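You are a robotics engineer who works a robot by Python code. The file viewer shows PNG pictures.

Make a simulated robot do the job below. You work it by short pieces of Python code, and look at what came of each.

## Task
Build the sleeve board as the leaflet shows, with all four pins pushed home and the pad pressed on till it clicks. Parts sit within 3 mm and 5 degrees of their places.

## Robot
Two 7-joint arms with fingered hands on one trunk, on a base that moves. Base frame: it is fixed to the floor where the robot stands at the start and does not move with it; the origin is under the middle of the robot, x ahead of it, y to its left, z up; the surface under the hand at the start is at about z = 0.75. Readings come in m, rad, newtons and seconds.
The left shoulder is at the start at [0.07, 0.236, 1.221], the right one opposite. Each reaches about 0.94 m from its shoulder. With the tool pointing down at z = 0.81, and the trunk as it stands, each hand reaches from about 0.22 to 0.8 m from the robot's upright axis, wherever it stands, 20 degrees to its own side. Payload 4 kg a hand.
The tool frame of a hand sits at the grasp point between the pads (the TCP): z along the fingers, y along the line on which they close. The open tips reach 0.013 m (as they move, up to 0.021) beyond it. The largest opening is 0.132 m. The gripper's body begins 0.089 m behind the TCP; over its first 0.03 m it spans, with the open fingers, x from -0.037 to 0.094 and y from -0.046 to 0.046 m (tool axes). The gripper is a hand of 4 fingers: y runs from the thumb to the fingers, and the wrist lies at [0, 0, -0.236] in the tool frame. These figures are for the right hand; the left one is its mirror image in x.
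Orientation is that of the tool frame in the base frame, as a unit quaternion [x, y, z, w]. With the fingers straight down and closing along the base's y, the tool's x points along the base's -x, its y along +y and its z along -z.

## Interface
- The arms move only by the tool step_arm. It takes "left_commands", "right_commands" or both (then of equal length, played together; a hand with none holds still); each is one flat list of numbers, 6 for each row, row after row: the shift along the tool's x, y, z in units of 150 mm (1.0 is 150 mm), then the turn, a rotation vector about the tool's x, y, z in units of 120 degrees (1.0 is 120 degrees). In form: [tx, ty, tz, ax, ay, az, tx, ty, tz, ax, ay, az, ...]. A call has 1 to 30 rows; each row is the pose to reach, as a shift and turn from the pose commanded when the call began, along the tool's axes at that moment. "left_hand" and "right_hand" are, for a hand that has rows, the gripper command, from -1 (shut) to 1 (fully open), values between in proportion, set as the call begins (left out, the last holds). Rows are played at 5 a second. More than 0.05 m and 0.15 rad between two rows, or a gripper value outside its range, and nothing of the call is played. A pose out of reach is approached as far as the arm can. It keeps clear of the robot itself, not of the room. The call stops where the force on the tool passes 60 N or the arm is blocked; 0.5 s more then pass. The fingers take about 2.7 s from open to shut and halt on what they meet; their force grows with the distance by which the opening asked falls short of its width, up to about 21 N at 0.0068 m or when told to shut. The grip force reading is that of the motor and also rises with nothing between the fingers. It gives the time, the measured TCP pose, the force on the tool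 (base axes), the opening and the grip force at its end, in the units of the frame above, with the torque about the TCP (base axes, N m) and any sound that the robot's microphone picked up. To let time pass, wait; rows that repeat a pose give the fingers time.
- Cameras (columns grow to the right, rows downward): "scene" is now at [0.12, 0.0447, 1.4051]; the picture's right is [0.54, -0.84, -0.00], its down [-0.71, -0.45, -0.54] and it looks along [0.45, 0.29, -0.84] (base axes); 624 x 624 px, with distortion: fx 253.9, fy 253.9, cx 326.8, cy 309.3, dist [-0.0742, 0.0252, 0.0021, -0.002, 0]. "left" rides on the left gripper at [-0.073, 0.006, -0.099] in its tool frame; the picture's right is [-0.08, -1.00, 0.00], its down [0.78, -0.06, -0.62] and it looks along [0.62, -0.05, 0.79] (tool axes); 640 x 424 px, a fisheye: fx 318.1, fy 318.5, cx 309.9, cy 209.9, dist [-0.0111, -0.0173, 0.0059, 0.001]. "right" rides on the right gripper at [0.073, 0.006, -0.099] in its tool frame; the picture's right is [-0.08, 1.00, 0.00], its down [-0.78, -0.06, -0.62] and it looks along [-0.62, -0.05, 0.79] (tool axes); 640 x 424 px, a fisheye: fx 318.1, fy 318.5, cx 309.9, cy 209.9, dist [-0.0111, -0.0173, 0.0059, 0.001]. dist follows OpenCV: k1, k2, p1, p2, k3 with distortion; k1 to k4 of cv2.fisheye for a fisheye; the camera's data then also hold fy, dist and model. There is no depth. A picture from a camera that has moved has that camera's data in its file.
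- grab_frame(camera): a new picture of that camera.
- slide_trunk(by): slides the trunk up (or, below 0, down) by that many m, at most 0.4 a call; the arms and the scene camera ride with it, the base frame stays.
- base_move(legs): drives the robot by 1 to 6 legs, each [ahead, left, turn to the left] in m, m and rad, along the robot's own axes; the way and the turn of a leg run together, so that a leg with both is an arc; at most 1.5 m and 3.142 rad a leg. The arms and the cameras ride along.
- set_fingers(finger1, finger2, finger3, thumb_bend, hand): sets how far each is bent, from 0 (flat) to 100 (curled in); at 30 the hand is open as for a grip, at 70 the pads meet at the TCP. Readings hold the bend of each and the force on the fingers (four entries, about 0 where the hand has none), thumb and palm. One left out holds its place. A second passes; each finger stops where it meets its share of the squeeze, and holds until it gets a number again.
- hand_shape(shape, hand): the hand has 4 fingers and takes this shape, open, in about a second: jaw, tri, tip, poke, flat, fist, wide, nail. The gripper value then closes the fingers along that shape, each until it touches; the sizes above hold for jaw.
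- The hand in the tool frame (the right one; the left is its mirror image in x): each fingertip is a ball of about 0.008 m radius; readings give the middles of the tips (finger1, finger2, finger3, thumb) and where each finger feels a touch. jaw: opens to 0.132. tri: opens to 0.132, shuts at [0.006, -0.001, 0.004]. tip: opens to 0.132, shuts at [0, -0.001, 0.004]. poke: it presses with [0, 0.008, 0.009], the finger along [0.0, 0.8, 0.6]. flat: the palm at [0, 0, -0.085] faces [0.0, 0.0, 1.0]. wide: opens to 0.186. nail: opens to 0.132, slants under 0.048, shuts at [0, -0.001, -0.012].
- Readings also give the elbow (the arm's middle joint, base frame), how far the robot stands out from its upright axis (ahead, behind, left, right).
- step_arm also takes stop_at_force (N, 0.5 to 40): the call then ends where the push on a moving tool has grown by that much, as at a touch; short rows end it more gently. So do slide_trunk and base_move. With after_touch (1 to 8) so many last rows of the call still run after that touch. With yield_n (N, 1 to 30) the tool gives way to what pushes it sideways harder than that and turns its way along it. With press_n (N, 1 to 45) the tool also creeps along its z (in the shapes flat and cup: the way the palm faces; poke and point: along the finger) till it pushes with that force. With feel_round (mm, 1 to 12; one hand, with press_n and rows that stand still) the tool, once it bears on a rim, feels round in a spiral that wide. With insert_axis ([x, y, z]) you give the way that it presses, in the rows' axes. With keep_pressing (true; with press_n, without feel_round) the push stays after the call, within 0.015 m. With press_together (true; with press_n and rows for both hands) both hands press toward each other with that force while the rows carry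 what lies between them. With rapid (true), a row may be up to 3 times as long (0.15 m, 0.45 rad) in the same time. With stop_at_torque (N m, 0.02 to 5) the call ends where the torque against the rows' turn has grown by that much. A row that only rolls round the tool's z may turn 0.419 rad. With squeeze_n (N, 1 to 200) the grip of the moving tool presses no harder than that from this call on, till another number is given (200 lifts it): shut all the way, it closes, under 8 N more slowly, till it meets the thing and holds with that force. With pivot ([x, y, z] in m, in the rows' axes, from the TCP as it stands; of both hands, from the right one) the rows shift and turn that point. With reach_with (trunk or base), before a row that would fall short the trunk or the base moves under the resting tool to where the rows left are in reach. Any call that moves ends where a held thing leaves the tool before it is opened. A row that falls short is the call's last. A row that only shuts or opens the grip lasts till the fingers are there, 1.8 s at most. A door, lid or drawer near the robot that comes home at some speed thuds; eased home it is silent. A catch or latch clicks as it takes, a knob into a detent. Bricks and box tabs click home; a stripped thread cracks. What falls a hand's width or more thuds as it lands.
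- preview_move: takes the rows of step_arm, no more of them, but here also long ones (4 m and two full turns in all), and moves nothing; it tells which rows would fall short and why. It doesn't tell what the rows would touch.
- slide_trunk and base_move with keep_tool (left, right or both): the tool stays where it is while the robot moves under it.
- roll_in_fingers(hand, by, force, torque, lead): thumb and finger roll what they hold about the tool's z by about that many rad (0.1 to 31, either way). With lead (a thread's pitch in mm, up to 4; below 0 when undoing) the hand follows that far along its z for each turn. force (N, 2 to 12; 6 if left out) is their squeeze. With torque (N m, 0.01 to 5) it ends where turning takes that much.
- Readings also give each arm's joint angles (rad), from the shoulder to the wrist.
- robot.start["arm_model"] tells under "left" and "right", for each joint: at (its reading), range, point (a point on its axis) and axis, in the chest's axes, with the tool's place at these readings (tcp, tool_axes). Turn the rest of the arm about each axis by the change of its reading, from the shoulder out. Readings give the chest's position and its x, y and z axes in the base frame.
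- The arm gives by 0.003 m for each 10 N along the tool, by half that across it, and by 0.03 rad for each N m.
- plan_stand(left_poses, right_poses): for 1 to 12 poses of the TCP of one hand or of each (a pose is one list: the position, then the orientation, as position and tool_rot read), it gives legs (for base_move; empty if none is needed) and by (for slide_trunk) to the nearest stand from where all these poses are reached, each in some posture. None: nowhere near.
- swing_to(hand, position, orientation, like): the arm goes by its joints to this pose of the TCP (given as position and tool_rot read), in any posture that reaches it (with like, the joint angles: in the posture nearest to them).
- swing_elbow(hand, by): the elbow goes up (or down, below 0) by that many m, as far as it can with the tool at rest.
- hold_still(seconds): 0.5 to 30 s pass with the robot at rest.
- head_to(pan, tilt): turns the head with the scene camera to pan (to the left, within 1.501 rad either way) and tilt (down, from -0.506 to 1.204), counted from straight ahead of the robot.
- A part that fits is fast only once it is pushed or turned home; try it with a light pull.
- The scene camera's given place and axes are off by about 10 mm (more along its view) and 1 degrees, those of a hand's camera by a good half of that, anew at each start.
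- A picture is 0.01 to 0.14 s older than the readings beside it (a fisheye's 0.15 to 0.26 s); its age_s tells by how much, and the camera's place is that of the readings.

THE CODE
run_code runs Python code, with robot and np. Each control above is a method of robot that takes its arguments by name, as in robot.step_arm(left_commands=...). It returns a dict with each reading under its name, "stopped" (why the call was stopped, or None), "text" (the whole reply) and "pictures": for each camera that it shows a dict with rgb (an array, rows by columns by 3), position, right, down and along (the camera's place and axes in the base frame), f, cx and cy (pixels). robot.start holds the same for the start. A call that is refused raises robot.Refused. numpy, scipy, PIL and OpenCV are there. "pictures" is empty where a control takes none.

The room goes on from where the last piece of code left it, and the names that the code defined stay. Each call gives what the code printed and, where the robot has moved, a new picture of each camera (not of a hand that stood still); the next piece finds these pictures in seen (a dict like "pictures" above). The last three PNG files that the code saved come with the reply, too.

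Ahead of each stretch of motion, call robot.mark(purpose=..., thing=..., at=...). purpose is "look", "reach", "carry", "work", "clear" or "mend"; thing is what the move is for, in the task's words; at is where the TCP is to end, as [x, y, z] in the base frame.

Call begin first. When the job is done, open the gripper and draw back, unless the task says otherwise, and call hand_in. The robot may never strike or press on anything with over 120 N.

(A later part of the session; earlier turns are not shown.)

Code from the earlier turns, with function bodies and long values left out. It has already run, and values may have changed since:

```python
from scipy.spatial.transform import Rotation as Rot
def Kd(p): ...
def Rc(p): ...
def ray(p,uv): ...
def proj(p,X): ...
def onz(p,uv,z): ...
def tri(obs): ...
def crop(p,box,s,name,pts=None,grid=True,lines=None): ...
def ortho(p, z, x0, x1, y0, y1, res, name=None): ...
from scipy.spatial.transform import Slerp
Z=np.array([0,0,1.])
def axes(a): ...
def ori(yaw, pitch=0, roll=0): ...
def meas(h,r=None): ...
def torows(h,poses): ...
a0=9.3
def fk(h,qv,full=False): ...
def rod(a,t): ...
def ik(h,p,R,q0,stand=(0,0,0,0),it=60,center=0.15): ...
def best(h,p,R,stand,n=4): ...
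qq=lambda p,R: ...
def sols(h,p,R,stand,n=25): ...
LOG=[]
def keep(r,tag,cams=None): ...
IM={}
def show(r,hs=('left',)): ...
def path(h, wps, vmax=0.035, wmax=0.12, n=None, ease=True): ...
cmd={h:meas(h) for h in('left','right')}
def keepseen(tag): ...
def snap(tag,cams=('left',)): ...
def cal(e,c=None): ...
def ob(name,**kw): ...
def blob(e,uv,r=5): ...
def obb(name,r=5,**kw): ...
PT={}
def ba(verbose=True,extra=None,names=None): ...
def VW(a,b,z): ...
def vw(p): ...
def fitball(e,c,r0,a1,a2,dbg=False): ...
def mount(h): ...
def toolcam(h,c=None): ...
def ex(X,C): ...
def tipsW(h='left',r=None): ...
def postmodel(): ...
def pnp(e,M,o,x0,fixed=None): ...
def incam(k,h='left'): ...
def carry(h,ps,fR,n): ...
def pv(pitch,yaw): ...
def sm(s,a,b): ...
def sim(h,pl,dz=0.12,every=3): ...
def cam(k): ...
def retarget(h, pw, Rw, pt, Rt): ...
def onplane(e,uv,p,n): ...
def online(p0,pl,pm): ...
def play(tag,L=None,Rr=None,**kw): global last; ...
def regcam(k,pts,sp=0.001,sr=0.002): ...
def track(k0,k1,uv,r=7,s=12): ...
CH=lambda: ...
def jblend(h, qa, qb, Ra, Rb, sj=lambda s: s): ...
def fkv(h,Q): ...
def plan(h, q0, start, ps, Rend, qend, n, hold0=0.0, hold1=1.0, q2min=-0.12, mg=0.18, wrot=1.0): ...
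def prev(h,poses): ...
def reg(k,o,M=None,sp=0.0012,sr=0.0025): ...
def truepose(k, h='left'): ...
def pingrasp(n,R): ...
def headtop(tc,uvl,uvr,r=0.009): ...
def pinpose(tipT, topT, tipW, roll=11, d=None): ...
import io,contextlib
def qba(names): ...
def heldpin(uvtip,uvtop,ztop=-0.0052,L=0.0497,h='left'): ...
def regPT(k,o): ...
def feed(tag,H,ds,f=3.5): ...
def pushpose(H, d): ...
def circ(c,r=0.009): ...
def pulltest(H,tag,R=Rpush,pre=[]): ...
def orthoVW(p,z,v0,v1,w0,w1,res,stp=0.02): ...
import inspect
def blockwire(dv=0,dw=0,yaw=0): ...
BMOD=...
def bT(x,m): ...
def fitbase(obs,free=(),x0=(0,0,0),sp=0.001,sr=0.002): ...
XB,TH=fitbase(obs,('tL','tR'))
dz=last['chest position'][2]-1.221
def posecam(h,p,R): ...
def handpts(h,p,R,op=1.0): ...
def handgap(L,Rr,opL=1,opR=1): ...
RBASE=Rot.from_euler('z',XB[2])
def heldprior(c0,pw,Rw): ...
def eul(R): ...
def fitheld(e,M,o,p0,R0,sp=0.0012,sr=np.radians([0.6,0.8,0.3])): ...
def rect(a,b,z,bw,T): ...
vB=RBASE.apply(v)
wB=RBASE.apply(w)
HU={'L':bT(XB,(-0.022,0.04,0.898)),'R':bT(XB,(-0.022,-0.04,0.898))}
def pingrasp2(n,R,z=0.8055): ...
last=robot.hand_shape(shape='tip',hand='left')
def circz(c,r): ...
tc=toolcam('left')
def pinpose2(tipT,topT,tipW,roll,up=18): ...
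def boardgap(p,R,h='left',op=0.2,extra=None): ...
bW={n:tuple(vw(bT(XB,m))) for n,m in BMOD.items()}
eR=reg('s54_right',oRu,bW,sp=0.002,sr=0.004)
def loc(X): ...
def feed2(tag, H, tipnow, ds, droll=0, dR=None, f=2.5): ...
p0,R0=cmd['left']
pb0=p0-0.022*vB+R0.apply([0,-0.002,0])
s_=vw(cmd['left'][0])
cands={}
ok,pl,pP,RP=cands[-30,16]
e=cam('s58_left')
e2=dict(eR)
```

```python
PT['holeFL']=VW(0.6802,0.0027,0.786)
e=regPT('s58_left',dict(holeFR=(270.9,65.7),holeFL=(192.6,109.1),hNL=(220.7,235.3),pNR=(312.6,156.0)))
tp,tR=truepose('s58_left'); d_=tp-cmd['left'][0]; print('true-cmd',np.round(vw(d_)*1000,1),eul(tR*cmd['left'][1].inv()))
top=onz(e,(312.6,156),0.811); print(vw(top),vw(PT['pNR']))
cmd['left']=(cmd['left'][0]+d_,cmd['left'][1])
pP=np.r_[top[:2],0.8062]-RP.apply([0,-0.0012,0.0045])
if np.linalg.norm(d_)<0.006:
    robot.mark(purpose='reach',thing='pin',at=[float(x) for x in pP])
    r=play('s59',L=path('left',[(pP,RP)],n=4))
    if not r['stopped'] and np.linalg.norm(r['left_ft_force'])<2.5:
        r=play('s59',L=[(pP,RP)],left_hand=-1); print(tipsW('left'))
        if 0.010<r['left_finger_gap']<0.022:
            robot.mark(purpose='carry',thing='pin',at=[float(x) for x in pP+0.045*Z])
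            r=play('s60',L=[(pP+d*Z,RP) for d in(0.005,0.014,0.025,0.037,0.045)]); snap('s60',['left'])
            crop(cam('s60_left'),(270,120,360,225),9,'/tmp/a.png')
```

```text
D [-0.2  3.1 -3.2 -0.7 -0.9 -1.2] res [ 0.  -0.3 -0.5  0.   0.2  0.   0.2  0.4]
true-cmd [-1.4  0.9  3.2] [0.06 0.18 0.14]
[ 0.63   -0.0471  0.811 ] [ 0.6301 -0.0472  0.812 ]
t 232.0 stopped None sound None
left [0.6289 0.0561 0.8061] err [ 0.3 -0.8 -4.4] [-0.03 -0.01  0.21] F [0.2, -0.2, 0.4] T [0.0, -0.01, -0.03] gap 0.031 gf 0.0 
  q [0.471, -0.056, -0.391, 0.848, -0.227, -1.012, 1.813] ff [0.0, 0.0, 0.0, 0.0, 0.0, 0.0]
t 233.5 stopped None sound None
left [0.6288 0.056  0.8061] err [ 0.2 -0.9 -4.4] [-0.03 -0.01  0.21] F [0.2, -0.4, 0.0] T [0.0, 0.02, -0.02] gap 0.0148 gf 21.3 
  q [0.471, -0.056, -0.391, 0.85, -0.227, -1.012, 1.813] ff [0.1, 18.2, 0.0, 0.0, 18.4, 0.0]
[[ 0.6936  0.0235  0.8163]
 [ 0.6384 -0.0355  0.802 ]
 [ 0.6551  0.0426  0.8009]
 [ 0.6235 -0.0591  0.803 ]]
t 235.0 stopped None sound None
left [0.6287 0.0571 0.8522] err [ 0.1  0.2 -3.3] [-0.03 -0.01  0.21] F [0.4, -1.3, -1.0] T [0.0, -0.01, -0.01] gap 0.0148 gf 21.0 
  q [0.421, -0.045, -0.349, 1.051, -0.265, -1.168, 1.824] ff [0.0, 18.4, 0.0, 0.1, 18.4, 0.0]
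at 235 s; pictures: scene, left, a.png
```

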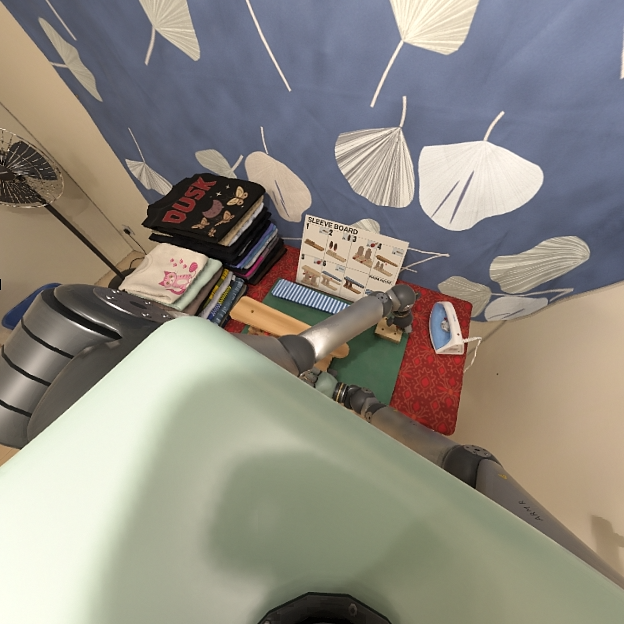

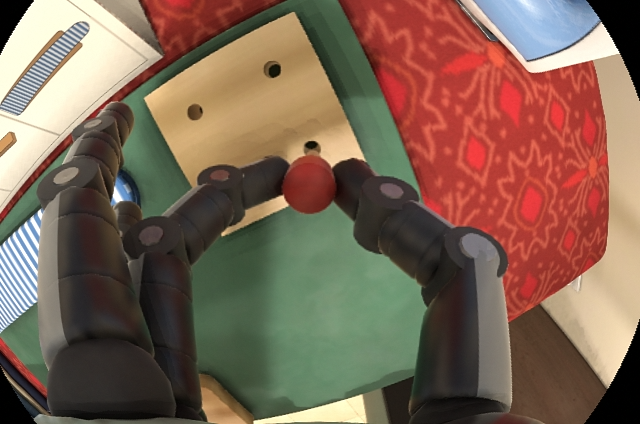

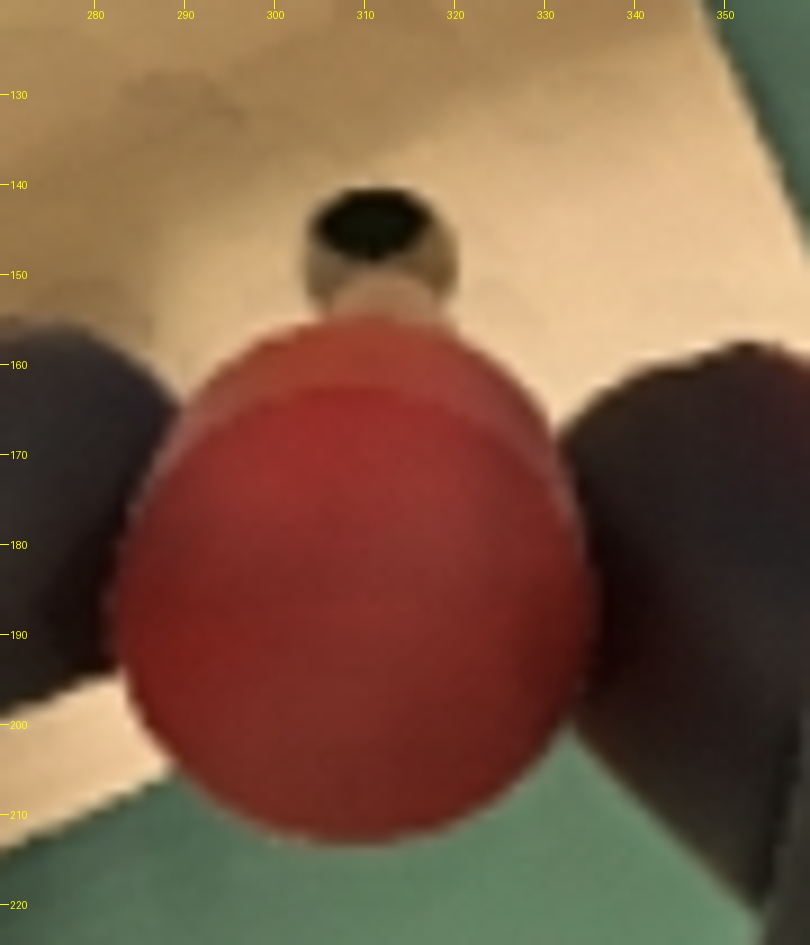

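```python
cmd['left']=(cmd['left'][0]-0.002*Z,cmd['left'][1])
axT=np.array([np.sin(np.radians(16)),-0.04,np.cos(np.radians(16))]); axT/=np.linalg.norm(axT)
topT=onplane(tc,(308.6,188),np.array([0,-0.001,0.0045])-0.0095*axT,axT)
d=ray(tc,(311.8,157.3)); o=tc['position']-topT; b=o@d; t=-b+np.sqrt(b*b-(o@o-0.0455**2)); endT=tc['position']+t*d
axT=(endT-topT)/0.0455; tipT=topT+0.0497*axT; print(topT,tipT,np.degrees(np.arcsin(axT[:2])))
pE,RE=pinpose2(tipT,topT,HU['L']-0.02*vB,-4,16); e_=vw(pE); print(e_)
qe=ik('left',pE,RE,[-0.5,0.1,0.3,1.0,0.2,1.3,2.1],(0,0,0,dz)); print(qe)
s_=vw(cmd['left'][0])
plL=plan('left',last['left_joint angles'],cmd['left'],[(0,*s_),(0.2,0.59,0.07,0.955),(0.43,0.49,0.28,1.01),(0.66,0.37,0.405,1.0),(0.84,0.328,0.435,0.935),(0.93,0.335,e_[1],e_[2]+0.005),(1,*e_)],RE,qe[0],30,hold1=0.97)
g=[boardgap(p,R,extra=tipT) for p,R in plL]; g2=handgap(plL,[cmd['right']]*len(plL),0.2,0.9); print(g,g2.min())
if prev('left',plL+[(pE+0.05*vB,RE)]) and min(g)>0.01 and g2.min()>0.03:
    robot.mark(purpose='carry',thing='pin',at=[float(x) for x in pE])
    r=play('s61',L=plL); snap('s61',['left','right'])
    crop(cam('s61_left'),(250,120,480,225),5.5,'/tmp/a.png',pts=[HU['R'],HU['L']])
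    crop(cam('s61_left'),(285,135,345,220),12,'/tmp/c.png')
    crop(cam('s61_right'),(330,110,385,180),14,'/tmp/b.png')
```

```text
[-0.0019  0.0013 -0.0048] [ 0.0107 -0.001   0.0433] [14.6562 -2.6899]
[0.3533 0.4371 0.8974]
(array([-0.5264,  0.1612,  0.3393,  0.9895,  0.1587,  1.2893,  2.0973]), np.float64(2.7894008272968645e-15), np.float64(0.5626614744398117), array([-0.0718,  0.3044,  1.1446]))
max step 0.041 0.085 miss 0.0003
0 [ 0.628 -0.039  0.862] z [ 0.28 -0.16 -0.95] y [ 0.49  0.87 -0.  ] [ 0.37 -0.03 -0.33  1.14 -0.27 -1.16  1.82] [0.26 0.18 1.14]
3 [0.612 0.013 0.918] z [ 0.47 -0.26 -0.84] y [ 0.47  0.88 -0.01] [ 0.1   0.06 -0.21  1.59 -0.33 -1.09  1.8 ] [0.18 0.23 1.11]
6 [0.585 0.084 0.961] z [ 0.65 -0.31 -0.69] y [ 0.43  0.9  -0.  ] [-0.16  0.12 -0.04  1.88 -0.37 -0.87  1.79] [0.09 0.27 1.11]
9 [0.542 0.185 0.994] z [ 0.8  -0.28 -0.53] y [0.35 0.94 0.04] [-0.45  0.17  0.18  2.06 -0.4  -0.55  1.81] [0.   0.3  1.13]
12 [0.49 0.28 1.01] z [ 0.9  -0.23 -0.38] y [0.27 0.96 0.06] [-0.69  0.17  0.38  2.08 -0.4  -0.17  1.83] [-0.07  0.32  1.17]
15 [0.431 0.349 1.008] z [ 0.95 -0.19 -0.25] y [0.21 0.98 0.06] [-0.84  0.15  0.51  1.99 -0.38  0.21  1.84] [-0.11  0.33  1.21]
18 [0.377 0.4   1.001] z [ 0.98 -0.15 -0.11] y [0.15 0.99 0.04] [-0.91  0.12  0.57  1.83 -0.35  0.55  1.84] [-0.13  0.32  1.22]
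21 [0.343 0.424 0.975] z [ 0.99 -0.1   0.03] y [0.1  0.99 0.01] [-0.86  0.11  0.55  1.6  -0.32  0.84  1.82] [-0.12  0.32  1.21]
24 [0.328 0.435 0.93 ] z [ 0.99 -0.04  0.13] y [ 0.04  1.   -0.03] [-0.73  0.12  0.51  1.3  -0.29  1.08  1.79] [-0.08  0.31  1.18]
27 [0.34  0.437 0.9  ] z [0.97 0.02 0.22] y [-0.    1.   -0.06] [-0.56  0.14  0.48  1.03 -0.26  1.26  1.78] [-0.04  0.31  1.15]
29 [0.353 0.437 0.897] z [0.97 0.03 0.25] y [-0.01  1.   -0.07] [-0.52  0.15  0.47  0.98 -0.25  1.29  1.78] [-0.02  0.31  1.14]
[0.123, 0.11, 0.095, 0.083, 0.075, 0.07, 0.066, 0.063, 0.064, 0.068, 0.07, 0.067, 0.059, 0.053, 0.051, 0.049, 0.047, 0.044, 0.042, 0.041, 0.039, 0.033, 0.024, 0.02, 0.02, 0.018, 0.019, 0.016, 0.014, 0.014] 0.08
Traceback (most recent call last):
  File "code126", line 11, in <module>
    if prev('left',plL+[(pE+0.05*vB,RE)]) and min(g)>0.01 and g2.min()>0.03:
       ~~~~^^^^^^^^^^^^^^^^^^^^^^^^^^^^^^
  File "code53", line 32, in prev
    r=robot.preview_move(**{h+'_commands':torows(h,poses)}); print(r['text'].split('\n')[0]); return 'every row' in r['text']
Refused: commands must be a list of 6 to 180 entries
at 235 s; pictures: none, as the robot has not moved
```

```python
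if prev('left',plL[1:]+[(pE+0.05*vB,RE)]):
    robot.mark(purpose='carry',thing='pin',at=[float(x) for x in pE])
    r=play('s61',L=plL); snap('s61',['left','right'])
    crop(cam('s61_left'),(250,120,480,225),5.5,'/tmp/a.png',pts=[HU['R'],HU['L']])
    crop(cam('s61_left'),(285,135,345,220),12,'/tmp/c.png')
    crop(cam('s61_right'),(330,110,385,180),14,'/tmp/b.png')
```

```text
every row is in reach
t 241.5 stopped None sound None
left [0.2791 0.489  0.8968] err [ 1.1  0.6 -0.6] [-0.1   0.37 -0.16] F [0.0, -0.2, -0.3] T [0.02, 0.01, 0.0] gap 0.0148 gf 21.4 
  q [-0.51, 0.157, 0.447, 0.979, -0.183, 1.285, 1.833] ff [0.1, 18.2, 0.0, 0.0, 18.2, 0.1]
at 241 s; pictures: scene, left, a.png, c.png, b.png
```

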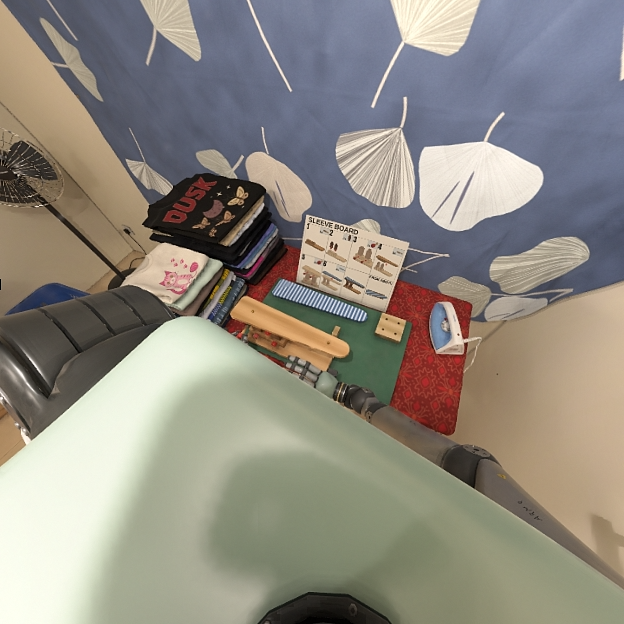

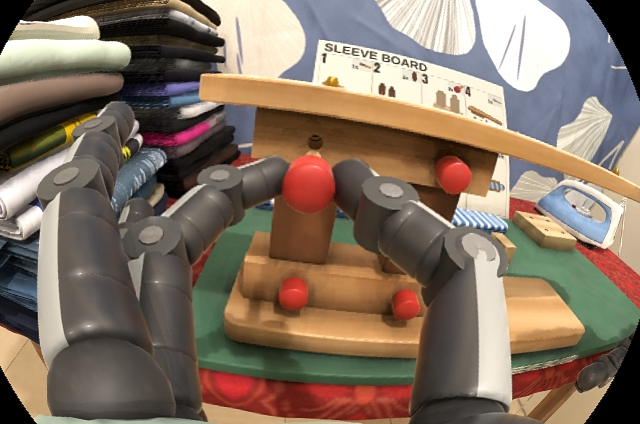

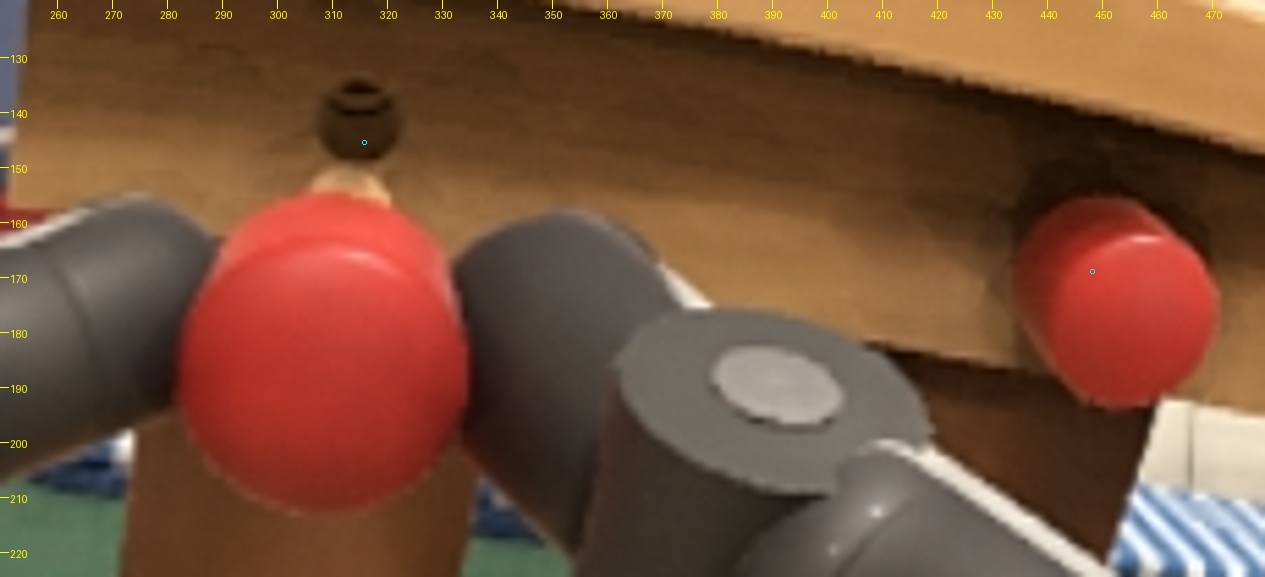

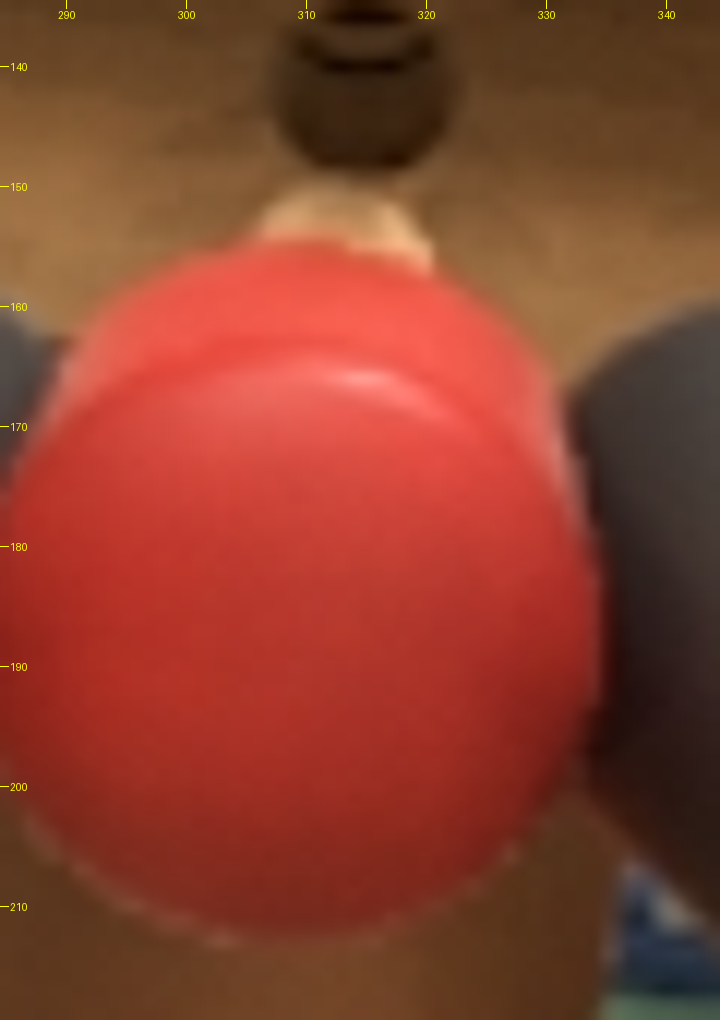

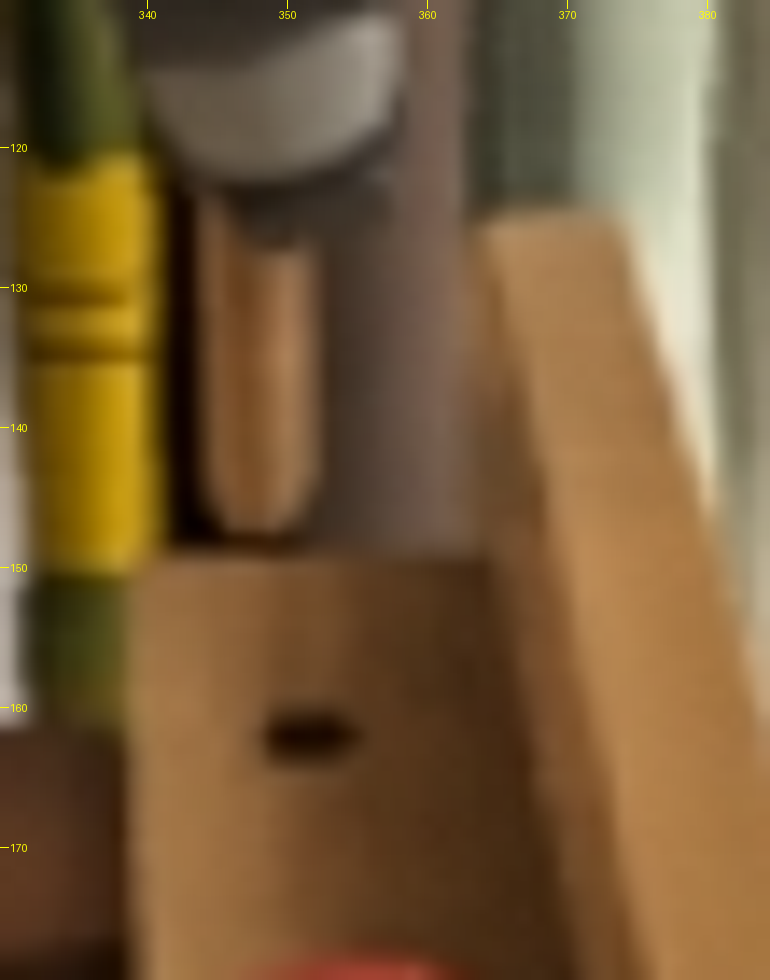

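```python
crop(cam('s61_left'),(225,215,345,320),8,'/tmp/c.png',pts=[bT(XB,BMOD[n]) for n in('bFL','bFLb','pL_FR','pL_FL')])
eL=reg('s61_left',dict(uL=(314.7,141.6),uFLb=(250.3,157)),bW,sp=0.002,sr=0.002)
eR2=reg('s61_right',dict(uL=(351.3,162.0),uFLb=(338.7,149.3),uFRb=(340.6,227),uBRb=(341.6,263.5),uFRt=(378.6,226)),bW,sp=0.002,sr=0.004)
X,res=tri([(eL,(312.5,157.3)),(eR2,(347.9,143.5))]); print('shaft end',loc(X-HU['L']),res, 'hole in right',loc(onplane(eR2,(351.3,162),HU['L'],vB)-HU['L']))
tp,tR=truepose('s61_left'); print('true-cmd',loc(tp-cmd['left'][0]),eul(tR*cmd['left'][1].inv()))
print('by model',loc(tp+tR.apply(endT)-HU['L']),loc(tp+tR.apply(topT)-HU['L']))
print(loc(onplane(eR2,(347.9,128),X,wB)-HU['L']), loc(onplane(eR2,(347.9,147.4),X,wB)-HU['L']))
```

```text
D [ 0.6  1.8  0.3 -0.4  0.2 -0.3] res [-0.  -0.1  0.   0.2]
D [-1.5 -1.3 -0.9 -6.  -3.7 -1.3] res [ 0.1  0.2 -0.2  0.3 -0.1 -0.4 -0.2  0.6  0.4 -0.5]
shaft end [-23.1   0.3  -3.1] [array([ 0., -0.]), array([-0., -0.])] hole in right [0.  0.5 0.2]
true-cmd [ 1.2  0.8 -2.9] [-0.11  0.39 -0.21]
by model [-23.    0.6  -3.2] [-68.5   0.8  -2.9]
[-41.3   0.3  -2.6] [-18.4   0.3  -3.2]
at 241 s; pictures: c.png
```

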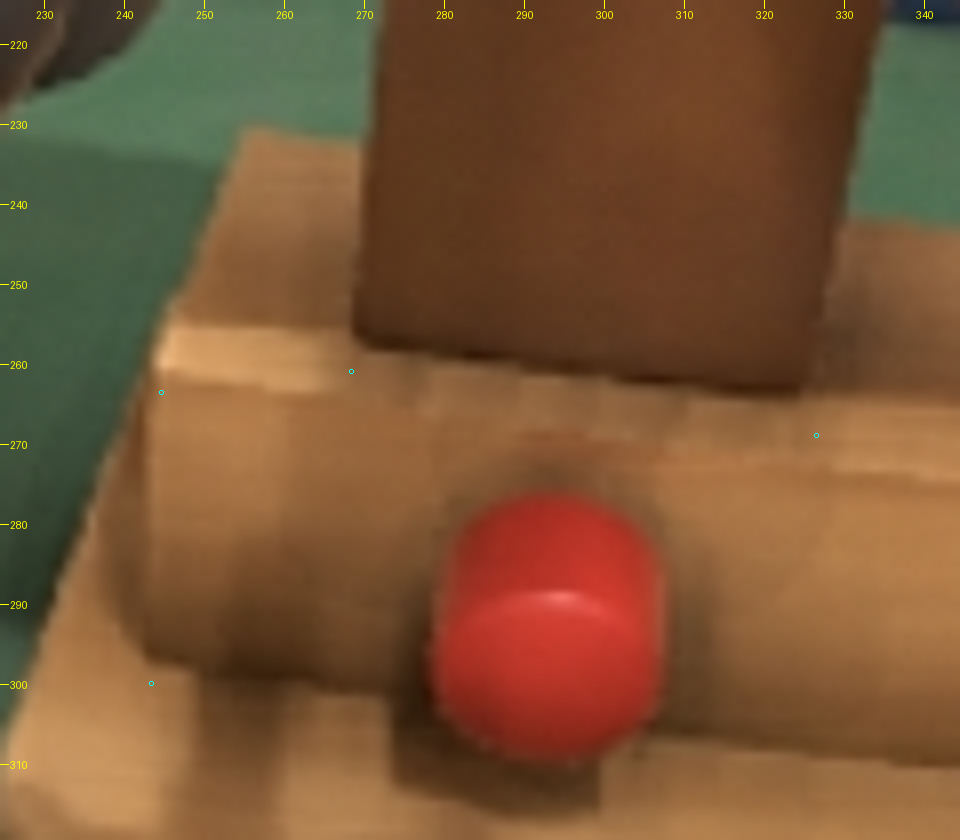

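```python
tipnow=HU['L']+RBASE.apply(VW(-0.0187,0.0003,-0.0036))
pf,Rf=feed2('s62',HU['L'],tipnow,[-0.013,-0.007,-0.002,0.001,0.004,0.008,0.012,0.016,0.020,0.023,0.026,0.028,0.030])
snap('s62',['left','right'])
crop(cam('s62_right'),(300,100,420,240),7,'/tmp/b.png')
```

```text
t 244.5 stopped None sound None
left [0.327  0.4945 0.8993] err [ 0.7  0.2 -1.7] [ 0.08  0.14 -0.13] F [-0.9, -0.1, 0.0] T [0.02, -0.02, -0.02] gap 0.0147 gf 20.9 
  q [-0.433, 0.173, 0.438, 0.974, -0.187, 1.22, 1.819] ff [0.0, 19.5, 0.1, 0.0, 20.2, 0.0]
in by 0.03 0.0307
at 245 s; pictures: scene, left, b.png
```

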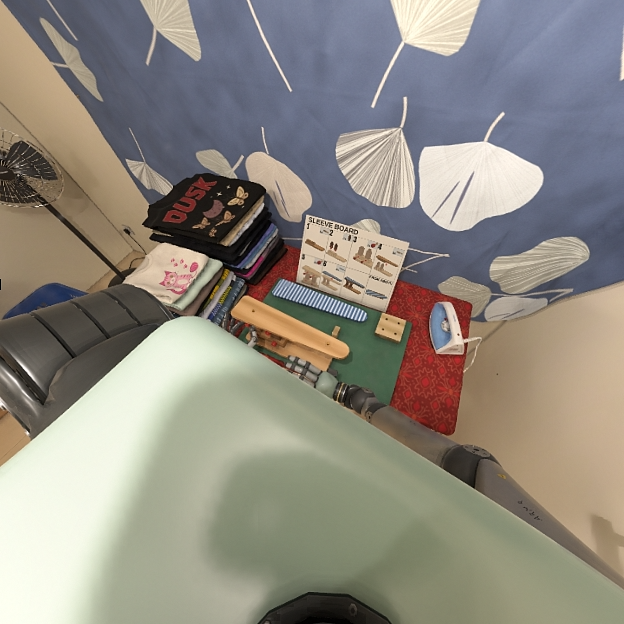

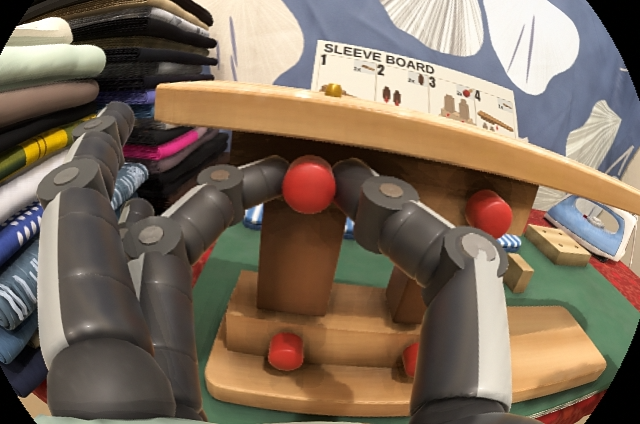

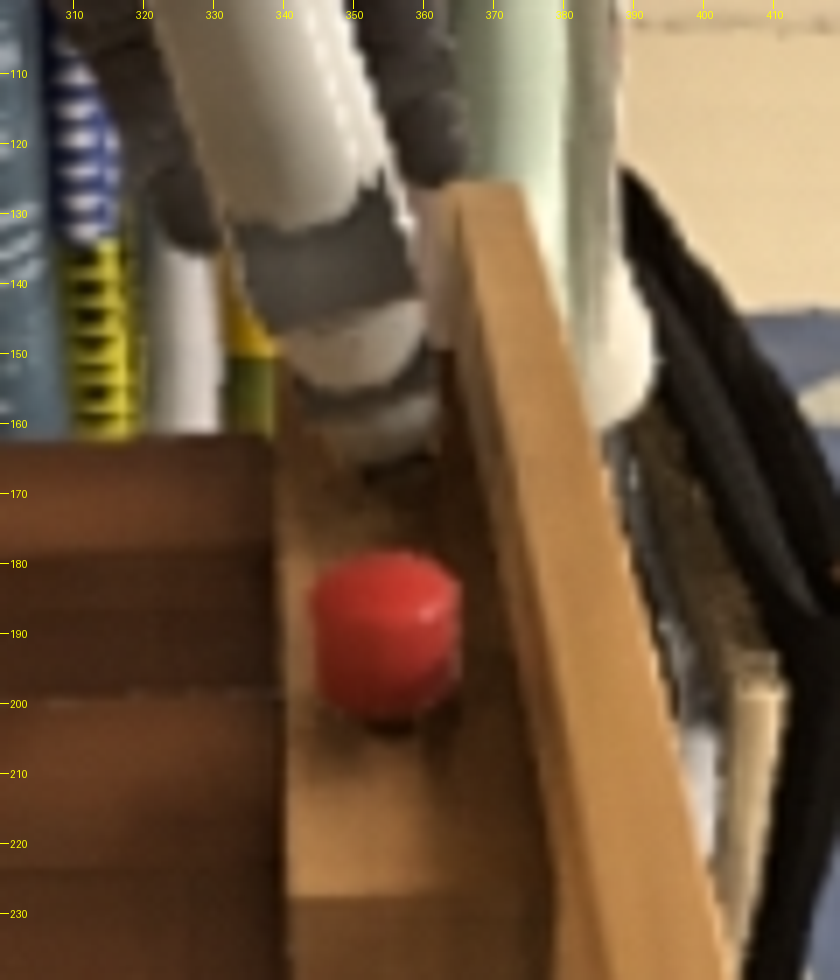

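```python
qr=last['right_joint angles']; print(qr,last['right_fingertips'])
for (a,b,yaw,pi,ro) in [(0.43,0.36,0,0,35),(0.43,0.36,0,0,40),(0.43,0.36,0,10,38),(0.43,0.36,-20,0,38),(0.43,0.36,-30,0,38),(0.43,0.36,-20,5,42),(0.43,0.36,15,0,38)]:
    p=VW(a,b,0.946);R=ori(a0+yaw,pi,ro); q,e,m,el=ik('right',p,R,[1.114,-0.311,-2.019,0.981,-0.518,0.051,1.141],(0,0,0,dz))
    print((a,b,yaw,pi,ro),np.round(q,2),round(e,4),round(m,2),'el',np.round(vw(el),2))
    prev('right',path('right',[(VW(0.32,0.22,0.96),ori(a0+yaw/3,0,75)),(VW(0.37,0.27,1.0),ori(a0+yaw*2/3,pi/2,55)),(p+0.02*Z,R),(p,R)]))
```

```text
[0.508, -0.068, -1.923, 0.714, 0.251, 0.815, 0.702] [[0.0231, 0.0677, 0.0052], [-0.0003, 0.067, 0.005], [-0.0231, 0.0673, 0.0047], [-0.0004, -0.0693, 0.0039]]
(0.43, 0.36, 0, 0, 35) [ 0.94 -0.4  -1.65  0.6  -0.78 -0.12  0.81] 0.1624 0.0 el [ 0.31 -0.12  1.27]
right hand would fall short: row 10, 11, 12 (row 10: the arm would meet the robot's body; short by 0.031 m and 0.105 rad; no clear posture reaches the last pose from here; it does with the base 0.071 m ahead and 0.071 to the left; with reach_with the robot looks for a place from which the rows are in reach)
(0.43, 0.36, 0, 0, 40) [ 0.93 -0.4  -1.69  0.64 -0.68 -0.04  0.81] 0.1216 0.0 el [ 0.3  -0.12  1.27]
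right hand would fall short: row 10, 11, 12 (row 10: the arm would meet the robot's body; short by 0.026 m and 0.07 rad; no clear posture reaches the last pose from here; it does with the base 0.071 m ahead and 0.071 to the left; with reach_with the robot looks for a place from which the rows are in reach)
(0.43, 0.36, 0, 10, 38) [ 0.76 -0.4  -1.5   0.81 -0.59 -0.45  0.59] 0.0597 0.0 el [ 0.27 -0.11  1.23]
right hand would fall short: row 10, 11, 12 (row 10: the arm would meet the robot's body; short by 0.021 m and 0.052 rad; no clear posture reaches the last pose from here; it does with the base 0.071 m ahead and 0.071 to the left; with reach_with the robot looks for a place from which the rows are in reach)
(0.43, 0.36, -20, 0, 38) [ 0.72 -0.4  -1.46  0.83 -0.56 -0.55  0.8 ] 0.0614 0.0 el [ 0.26 -0.11  1.23]
right hand would fall short: row 10, 11, 12 (row 10: the arm would meet the robot's body; short by 0.021 m and 0.052 rad; no clear posture reaches the last pose from here; it does with the base 0.071 m ahead and 0.071 to the left; with reach_with the robot looks for a place from which the rows are in reach)
(0.43, 0.36, -30, 0, 38) [ 0.64 -0.4  -1.46  0.9  -0.43 -0.7   0.84] 0.0528 0.0 el [ 0.25 -0.11  1.21]
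right hand would fall short: row 10, 11, 12 (row 10: the arm would meet the robot's body; short by 0.027 m and 0.087 rad; no clear posture reaches the last pose from here; it does with the base 0.071 m ahead and 0.071 to the left; with reach_with the robot looks for a place from which the rows are in reach)
(0.43, 0.36, -20, 5, 42) [ 0.67 -0.4  -1.53  0.94 -0.38 -0.6   0.76] 0.0105 0.0 el [ 0.25 -0.11  1.21]
right hand would fall short: row 10, 11, 12 (row 10: the arm would meet the robot's body; short by 0.018 m and 0.035 rad; no clear posture reaches the last pose from here; it does with the base 0.071 m ahead and 0.071 to the left; with reach_with the robot looks for a place from which the rows are in reach)
(0.43, 0.36, 15, 0, 38) [ 0.9  -0.4  -1.24  0.24 -0.97 -0.16  0.16] 0.2391 0.0 el [ 0.31 -0.12  1.27]
right hand would fall short: row 9, 10, 11, 12 (row 9: the arm would meet the robot's body; short by 0.012 m and 0.017 rad; no clear posture reaches the last pose from here; it does with the base 0.0 m ahead and 0.1 to the left; with reach_with the robot looks for a place from which the rows are in reach)
at 245 s; pictures: scene
```

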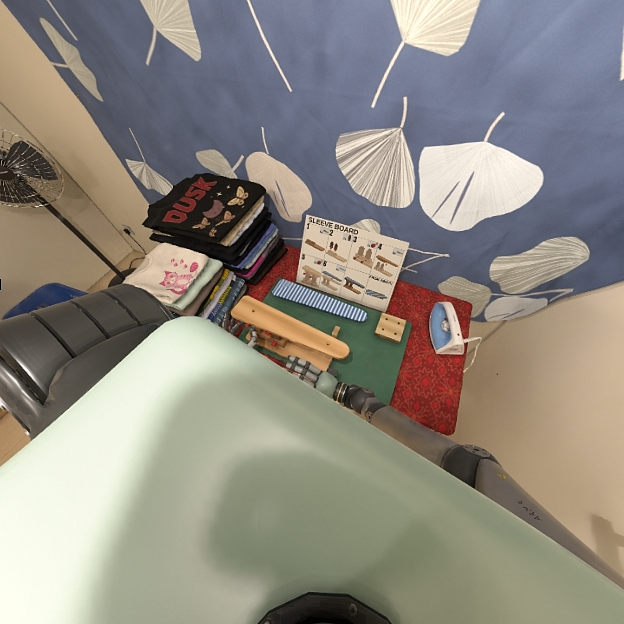

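```python
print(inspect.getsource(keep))
print(type(LOG[0]))
seenT=set()
for it in LOG:
    tag,r_=(it[0],it[1]) if isinstance(it,(tuple,list)) else (None,it)
    try:
        if r_['time']>95 and r_['time']<172 and tag not in seenT:
            seenT.add(tag); print(tag,r_['time'],np.round(vw(r_['left_position']),4),r_['left_ft_force'],r_['left_finger_gap'],'R',r_['right_ft_force'])
    except Exception as e_x: print(tag,type(r_),e_x); break
```

```text
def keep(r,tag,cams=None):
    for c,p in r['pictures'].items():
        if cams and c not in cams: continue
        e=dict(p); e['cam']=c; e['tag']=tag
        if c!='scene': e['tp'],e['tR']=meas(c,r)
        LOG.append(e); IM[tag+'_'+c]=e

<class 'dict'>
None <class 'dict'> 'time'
at 245 s; pictures: none, as the robot has not moved
```

```python
p0,R0=cmd['left']; pb0=p0-0.042*vB+0.004*Z
robot.mark(purpose='clear',thing='pin',at=[float(x) for x in pb0])
r=play('s63',L=[(p0,R0),(p0,R0),(p0-0.002*vB,R0),(p0-0.012*vB,R0),(p0-0.026*vB,R0),(p0-0.037*vB+0.002*Z,R0),(pb0,R0)],left_hand=-0.5)
snap('s63',['left','right'])
crop(cam('s63_right'),(320,125,400,235),9,'/tmp/b.png')
e=IM['s45_left']; 
for nm,uv,x in(('thumb distal joint',(462,200),-0.0105),('thumb mid joint',(524,266),-0.012),('finger1 distal',(143,117),-0.0335),('finger1 mid',(74,174),-0.035)):
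    print(nm,np.round(onplane(tc,uv,np.array([x,0,0]),np.array([1.,0,0])),4))
```

```text
t 247.3 stopped None sound None
left [0.2834 0.4905 0.9036] err [-1.3  1.5 -1.4] [ 0.07  0.23 -0.13] F [-1.3, 0.1, -0.5] T [0.01, 0.01, -0.01] gap 0.0342 gf 0.0 
  q [-0.517, 0.148, 0.461, 1.016, -0.202, 1.262, 1.819] ff [0.0, 0.0, 0.0, 0.0, 0.0, 0.0]
thumb distal joint [-0.0105 -0.0497 -0.018 ]
thumb mid joint [-0.012  -0.0579 -0.0497]
finger1 distal [-0.0335  0.0504 -0.0196]
finger1 mid [-0.035   0.0515 -0.0524]
at 247 s; pictures: scene, left, b.png
```

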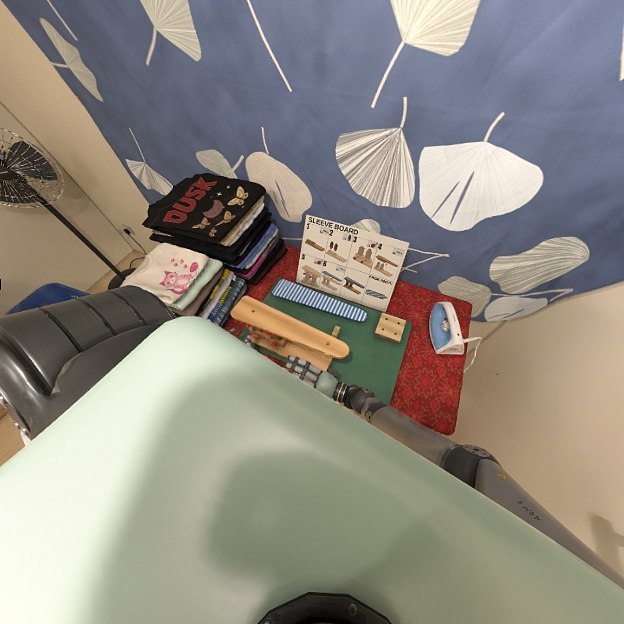

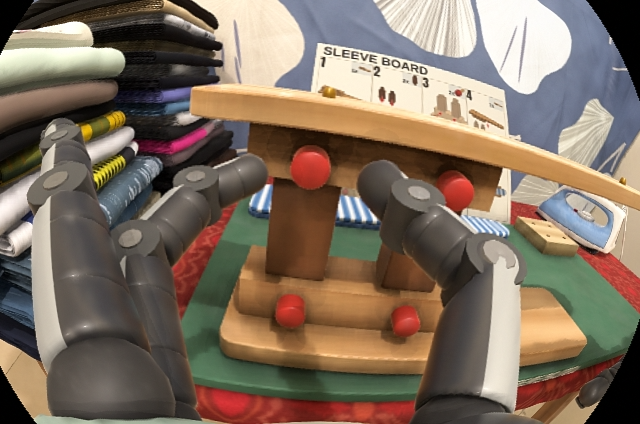

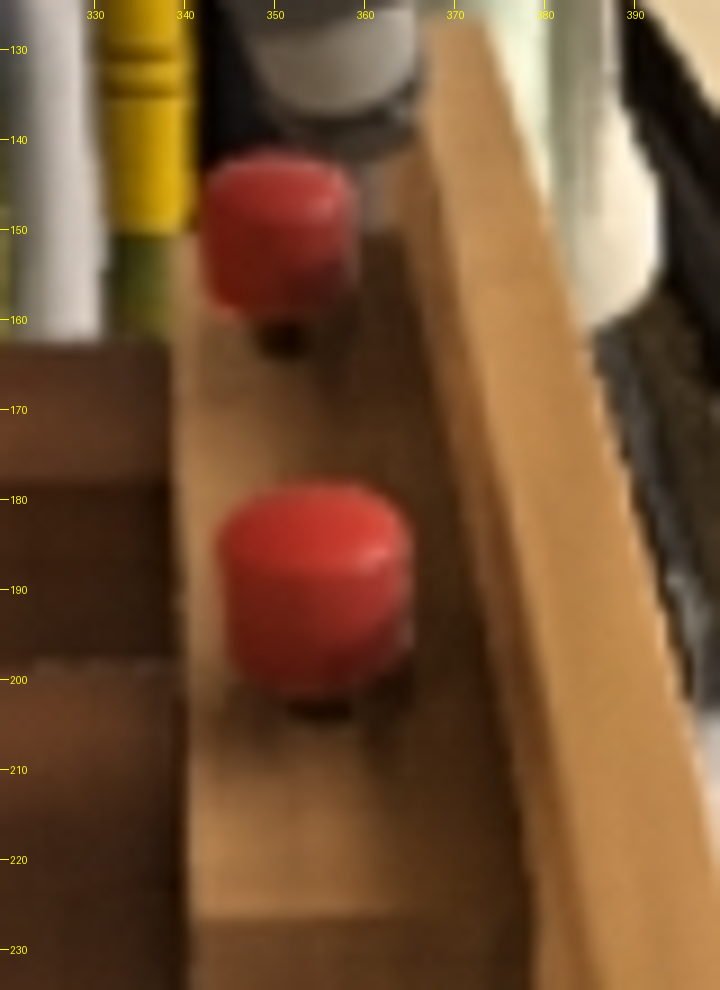

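```python
FP=np.array([0.0026,-0.0015,0.0125])
pc=p0+R0.apply(topT-FP); RcL=R0
robot.mark(purpose='work',thing='pin',at=[float(x) for x in pc+0.0075*vB])
r=play('s64',L=[(pc+d*vB,R0) for d in(-0.021,-0.017,-0.013,-0.009,-0.005,-0.002,0,0.0015,0.003,0.0045,0.006,0.0075,0.009)],left_hand=-1,stop_at_force=3.0)
print('pushed',round((cmd['left'][0]-pc)@vB,4),round((meas('left')[0]-pc)@vB,4),r['left_fingertips'])
snap('s64',['left','right'])
crop(cam('s64_right'),(320,125,400,235),9,'/tmp/b.png')
```

```text
t 250.5 stopped stopped in row 13 (left hand): the force on the tool changed by as much as was asked; the commanded pose now lies on the row's line, as far along as the tool got sound None
left [0.3129 0.4946 0.8991] err [-0.   0.1 -1.8] [ 0.02 -0.03 -0.21] F [-1.8, -1.4, -0.2] T [-0.01, 0.02, 0.01] gap 0.0001 gf 14.5 
  q [-0.452, 0.171, 0.449, 0.97, -0.204, 1.241, 1.812] ff [0.0, 0.0, 0.1, 0.0, 0.1, 0.0]
   >> ["stopped in row 13 (left hand): the force on the tool changed by as much as was asked; the commanded pose now lies on the row's line, as far along as the tool got"]
pushed 0.0047 0.0047 [[-0.0235, 0.0877, -0.0014], [-0.0004, 0.0065, 0.005], [0.0229, 0.0879, -0.0007], [-0.0009, -0.006, 0.0017]]
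at 250 s; pictures: scene, left, b.png
```

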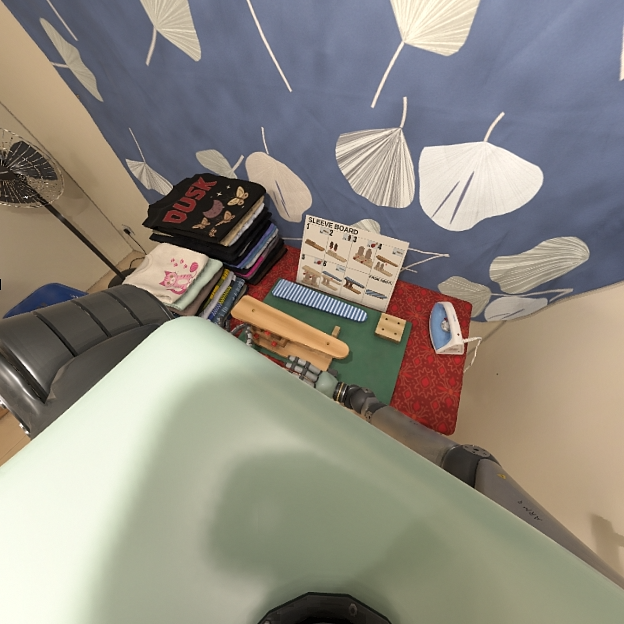

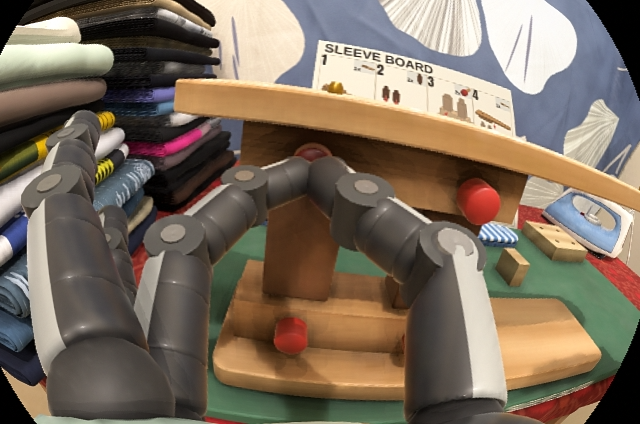

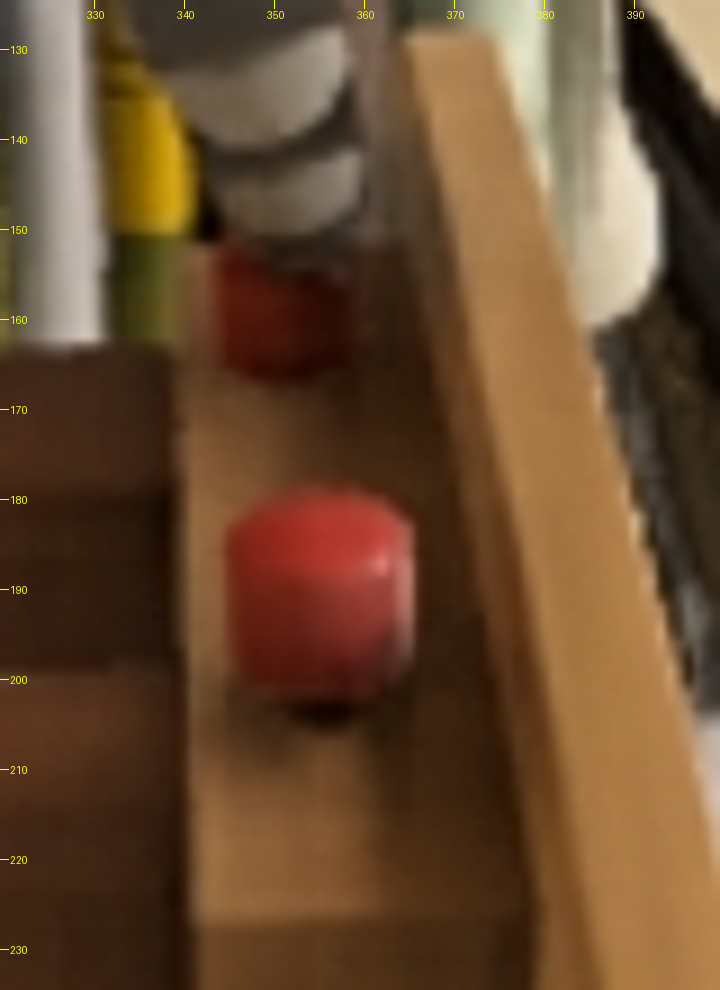

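```python
FwL=cmd['left'][0]+RcL.apply(FP); print(loc(FwL-HU['L']))
RcR=Rot.from_euler('z',3,degrees=True)*Rot.from_rotvec(np.radians(-10)*vB)*RcL
FwR=FwL-0.08*wB-0.0003*Z-0.001*vB
def at(F,R): return (F-R.apply(FP),R)
sl=Slerp([0,1],Rot.concatenate([RcL,RcR]))
pl=[at(FwL-0.006*vB,RcL),at(FwL-0.015*vB-0.004*wB,sl(0.1)),at(FwL-0.019*vB-0.022*wB,sl(0.35)),at(FwL-0.02*vB-0.048*wB,sl(0.65)),at(FwL-0.019*vB-0.07*wB,sl(0.9)),at(FwR-0.014*vB,RcR)]
robot.mark(purpose='work',thing='pin',at=[float(x) for x in at(FwR,RcR)[0]])
r=play('s65',L=pl)
r=play('s65',L=[at(FwR+d*vB,RcR) for d in(-0.010,-0.006,-0.004,-0.002,-0.0005,0.001,0.0025,0.004)],stop_at_force=3.0)
print('pushed',round((cmd['left'][0]-at(FwR,RcR)[0])@vB,4))
snap('s65',['left','right'])
crop(cam('s65_right'),(320,125,400,235),9,'/tmp/b.png')
```

```text
[-16.3  -0.3   3.6]
t 252.2 stopped None sound None
left [0.3086 0.414  0.8989] err [ 0.4  1.5 -1.6] [-0.03 -0.09 -0.3 ] F [0.1, 0.1, 0.0] T [0.0, -0.03, -0.01] gap 0.0001 gf 21.1 
  q [-0.517, -0.047, 0.464, 1.161, -0.239, 1.148, 1.819] ff [0.1, 0.0, 0.0, 0.0, 0.1, 0.0]
t 254.3 stopped stopped in row 8 (left hand): the force on the tool changed by as much as was asked; the commanded pose now lies on the row's line, as far along as the tool got sound None
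left [0.3239 0.4153 0.8979] err [-0.1  0.8 -2.6] [-0.01 -0.11 -0.46] F [-1.3, -1.1, 0.0] T [0.03, -0.02, -0.02] gap 0.0001 gf 20.7 
  q [-0.49, -0.044, 0.463, 1.155, -0.239, 1.129, 1.813] ff [0.0, 0.1, 0.1, 0.0, 0.0, 0.1]
   >> ["stopped in row 8 (left hand): the force on the tool changed by as much as was asked; the commanded pose now lies on the row's line, as far along as the tool got"]
pushed 0.0019
at 254 s; pictures: scene, left, b.png
```

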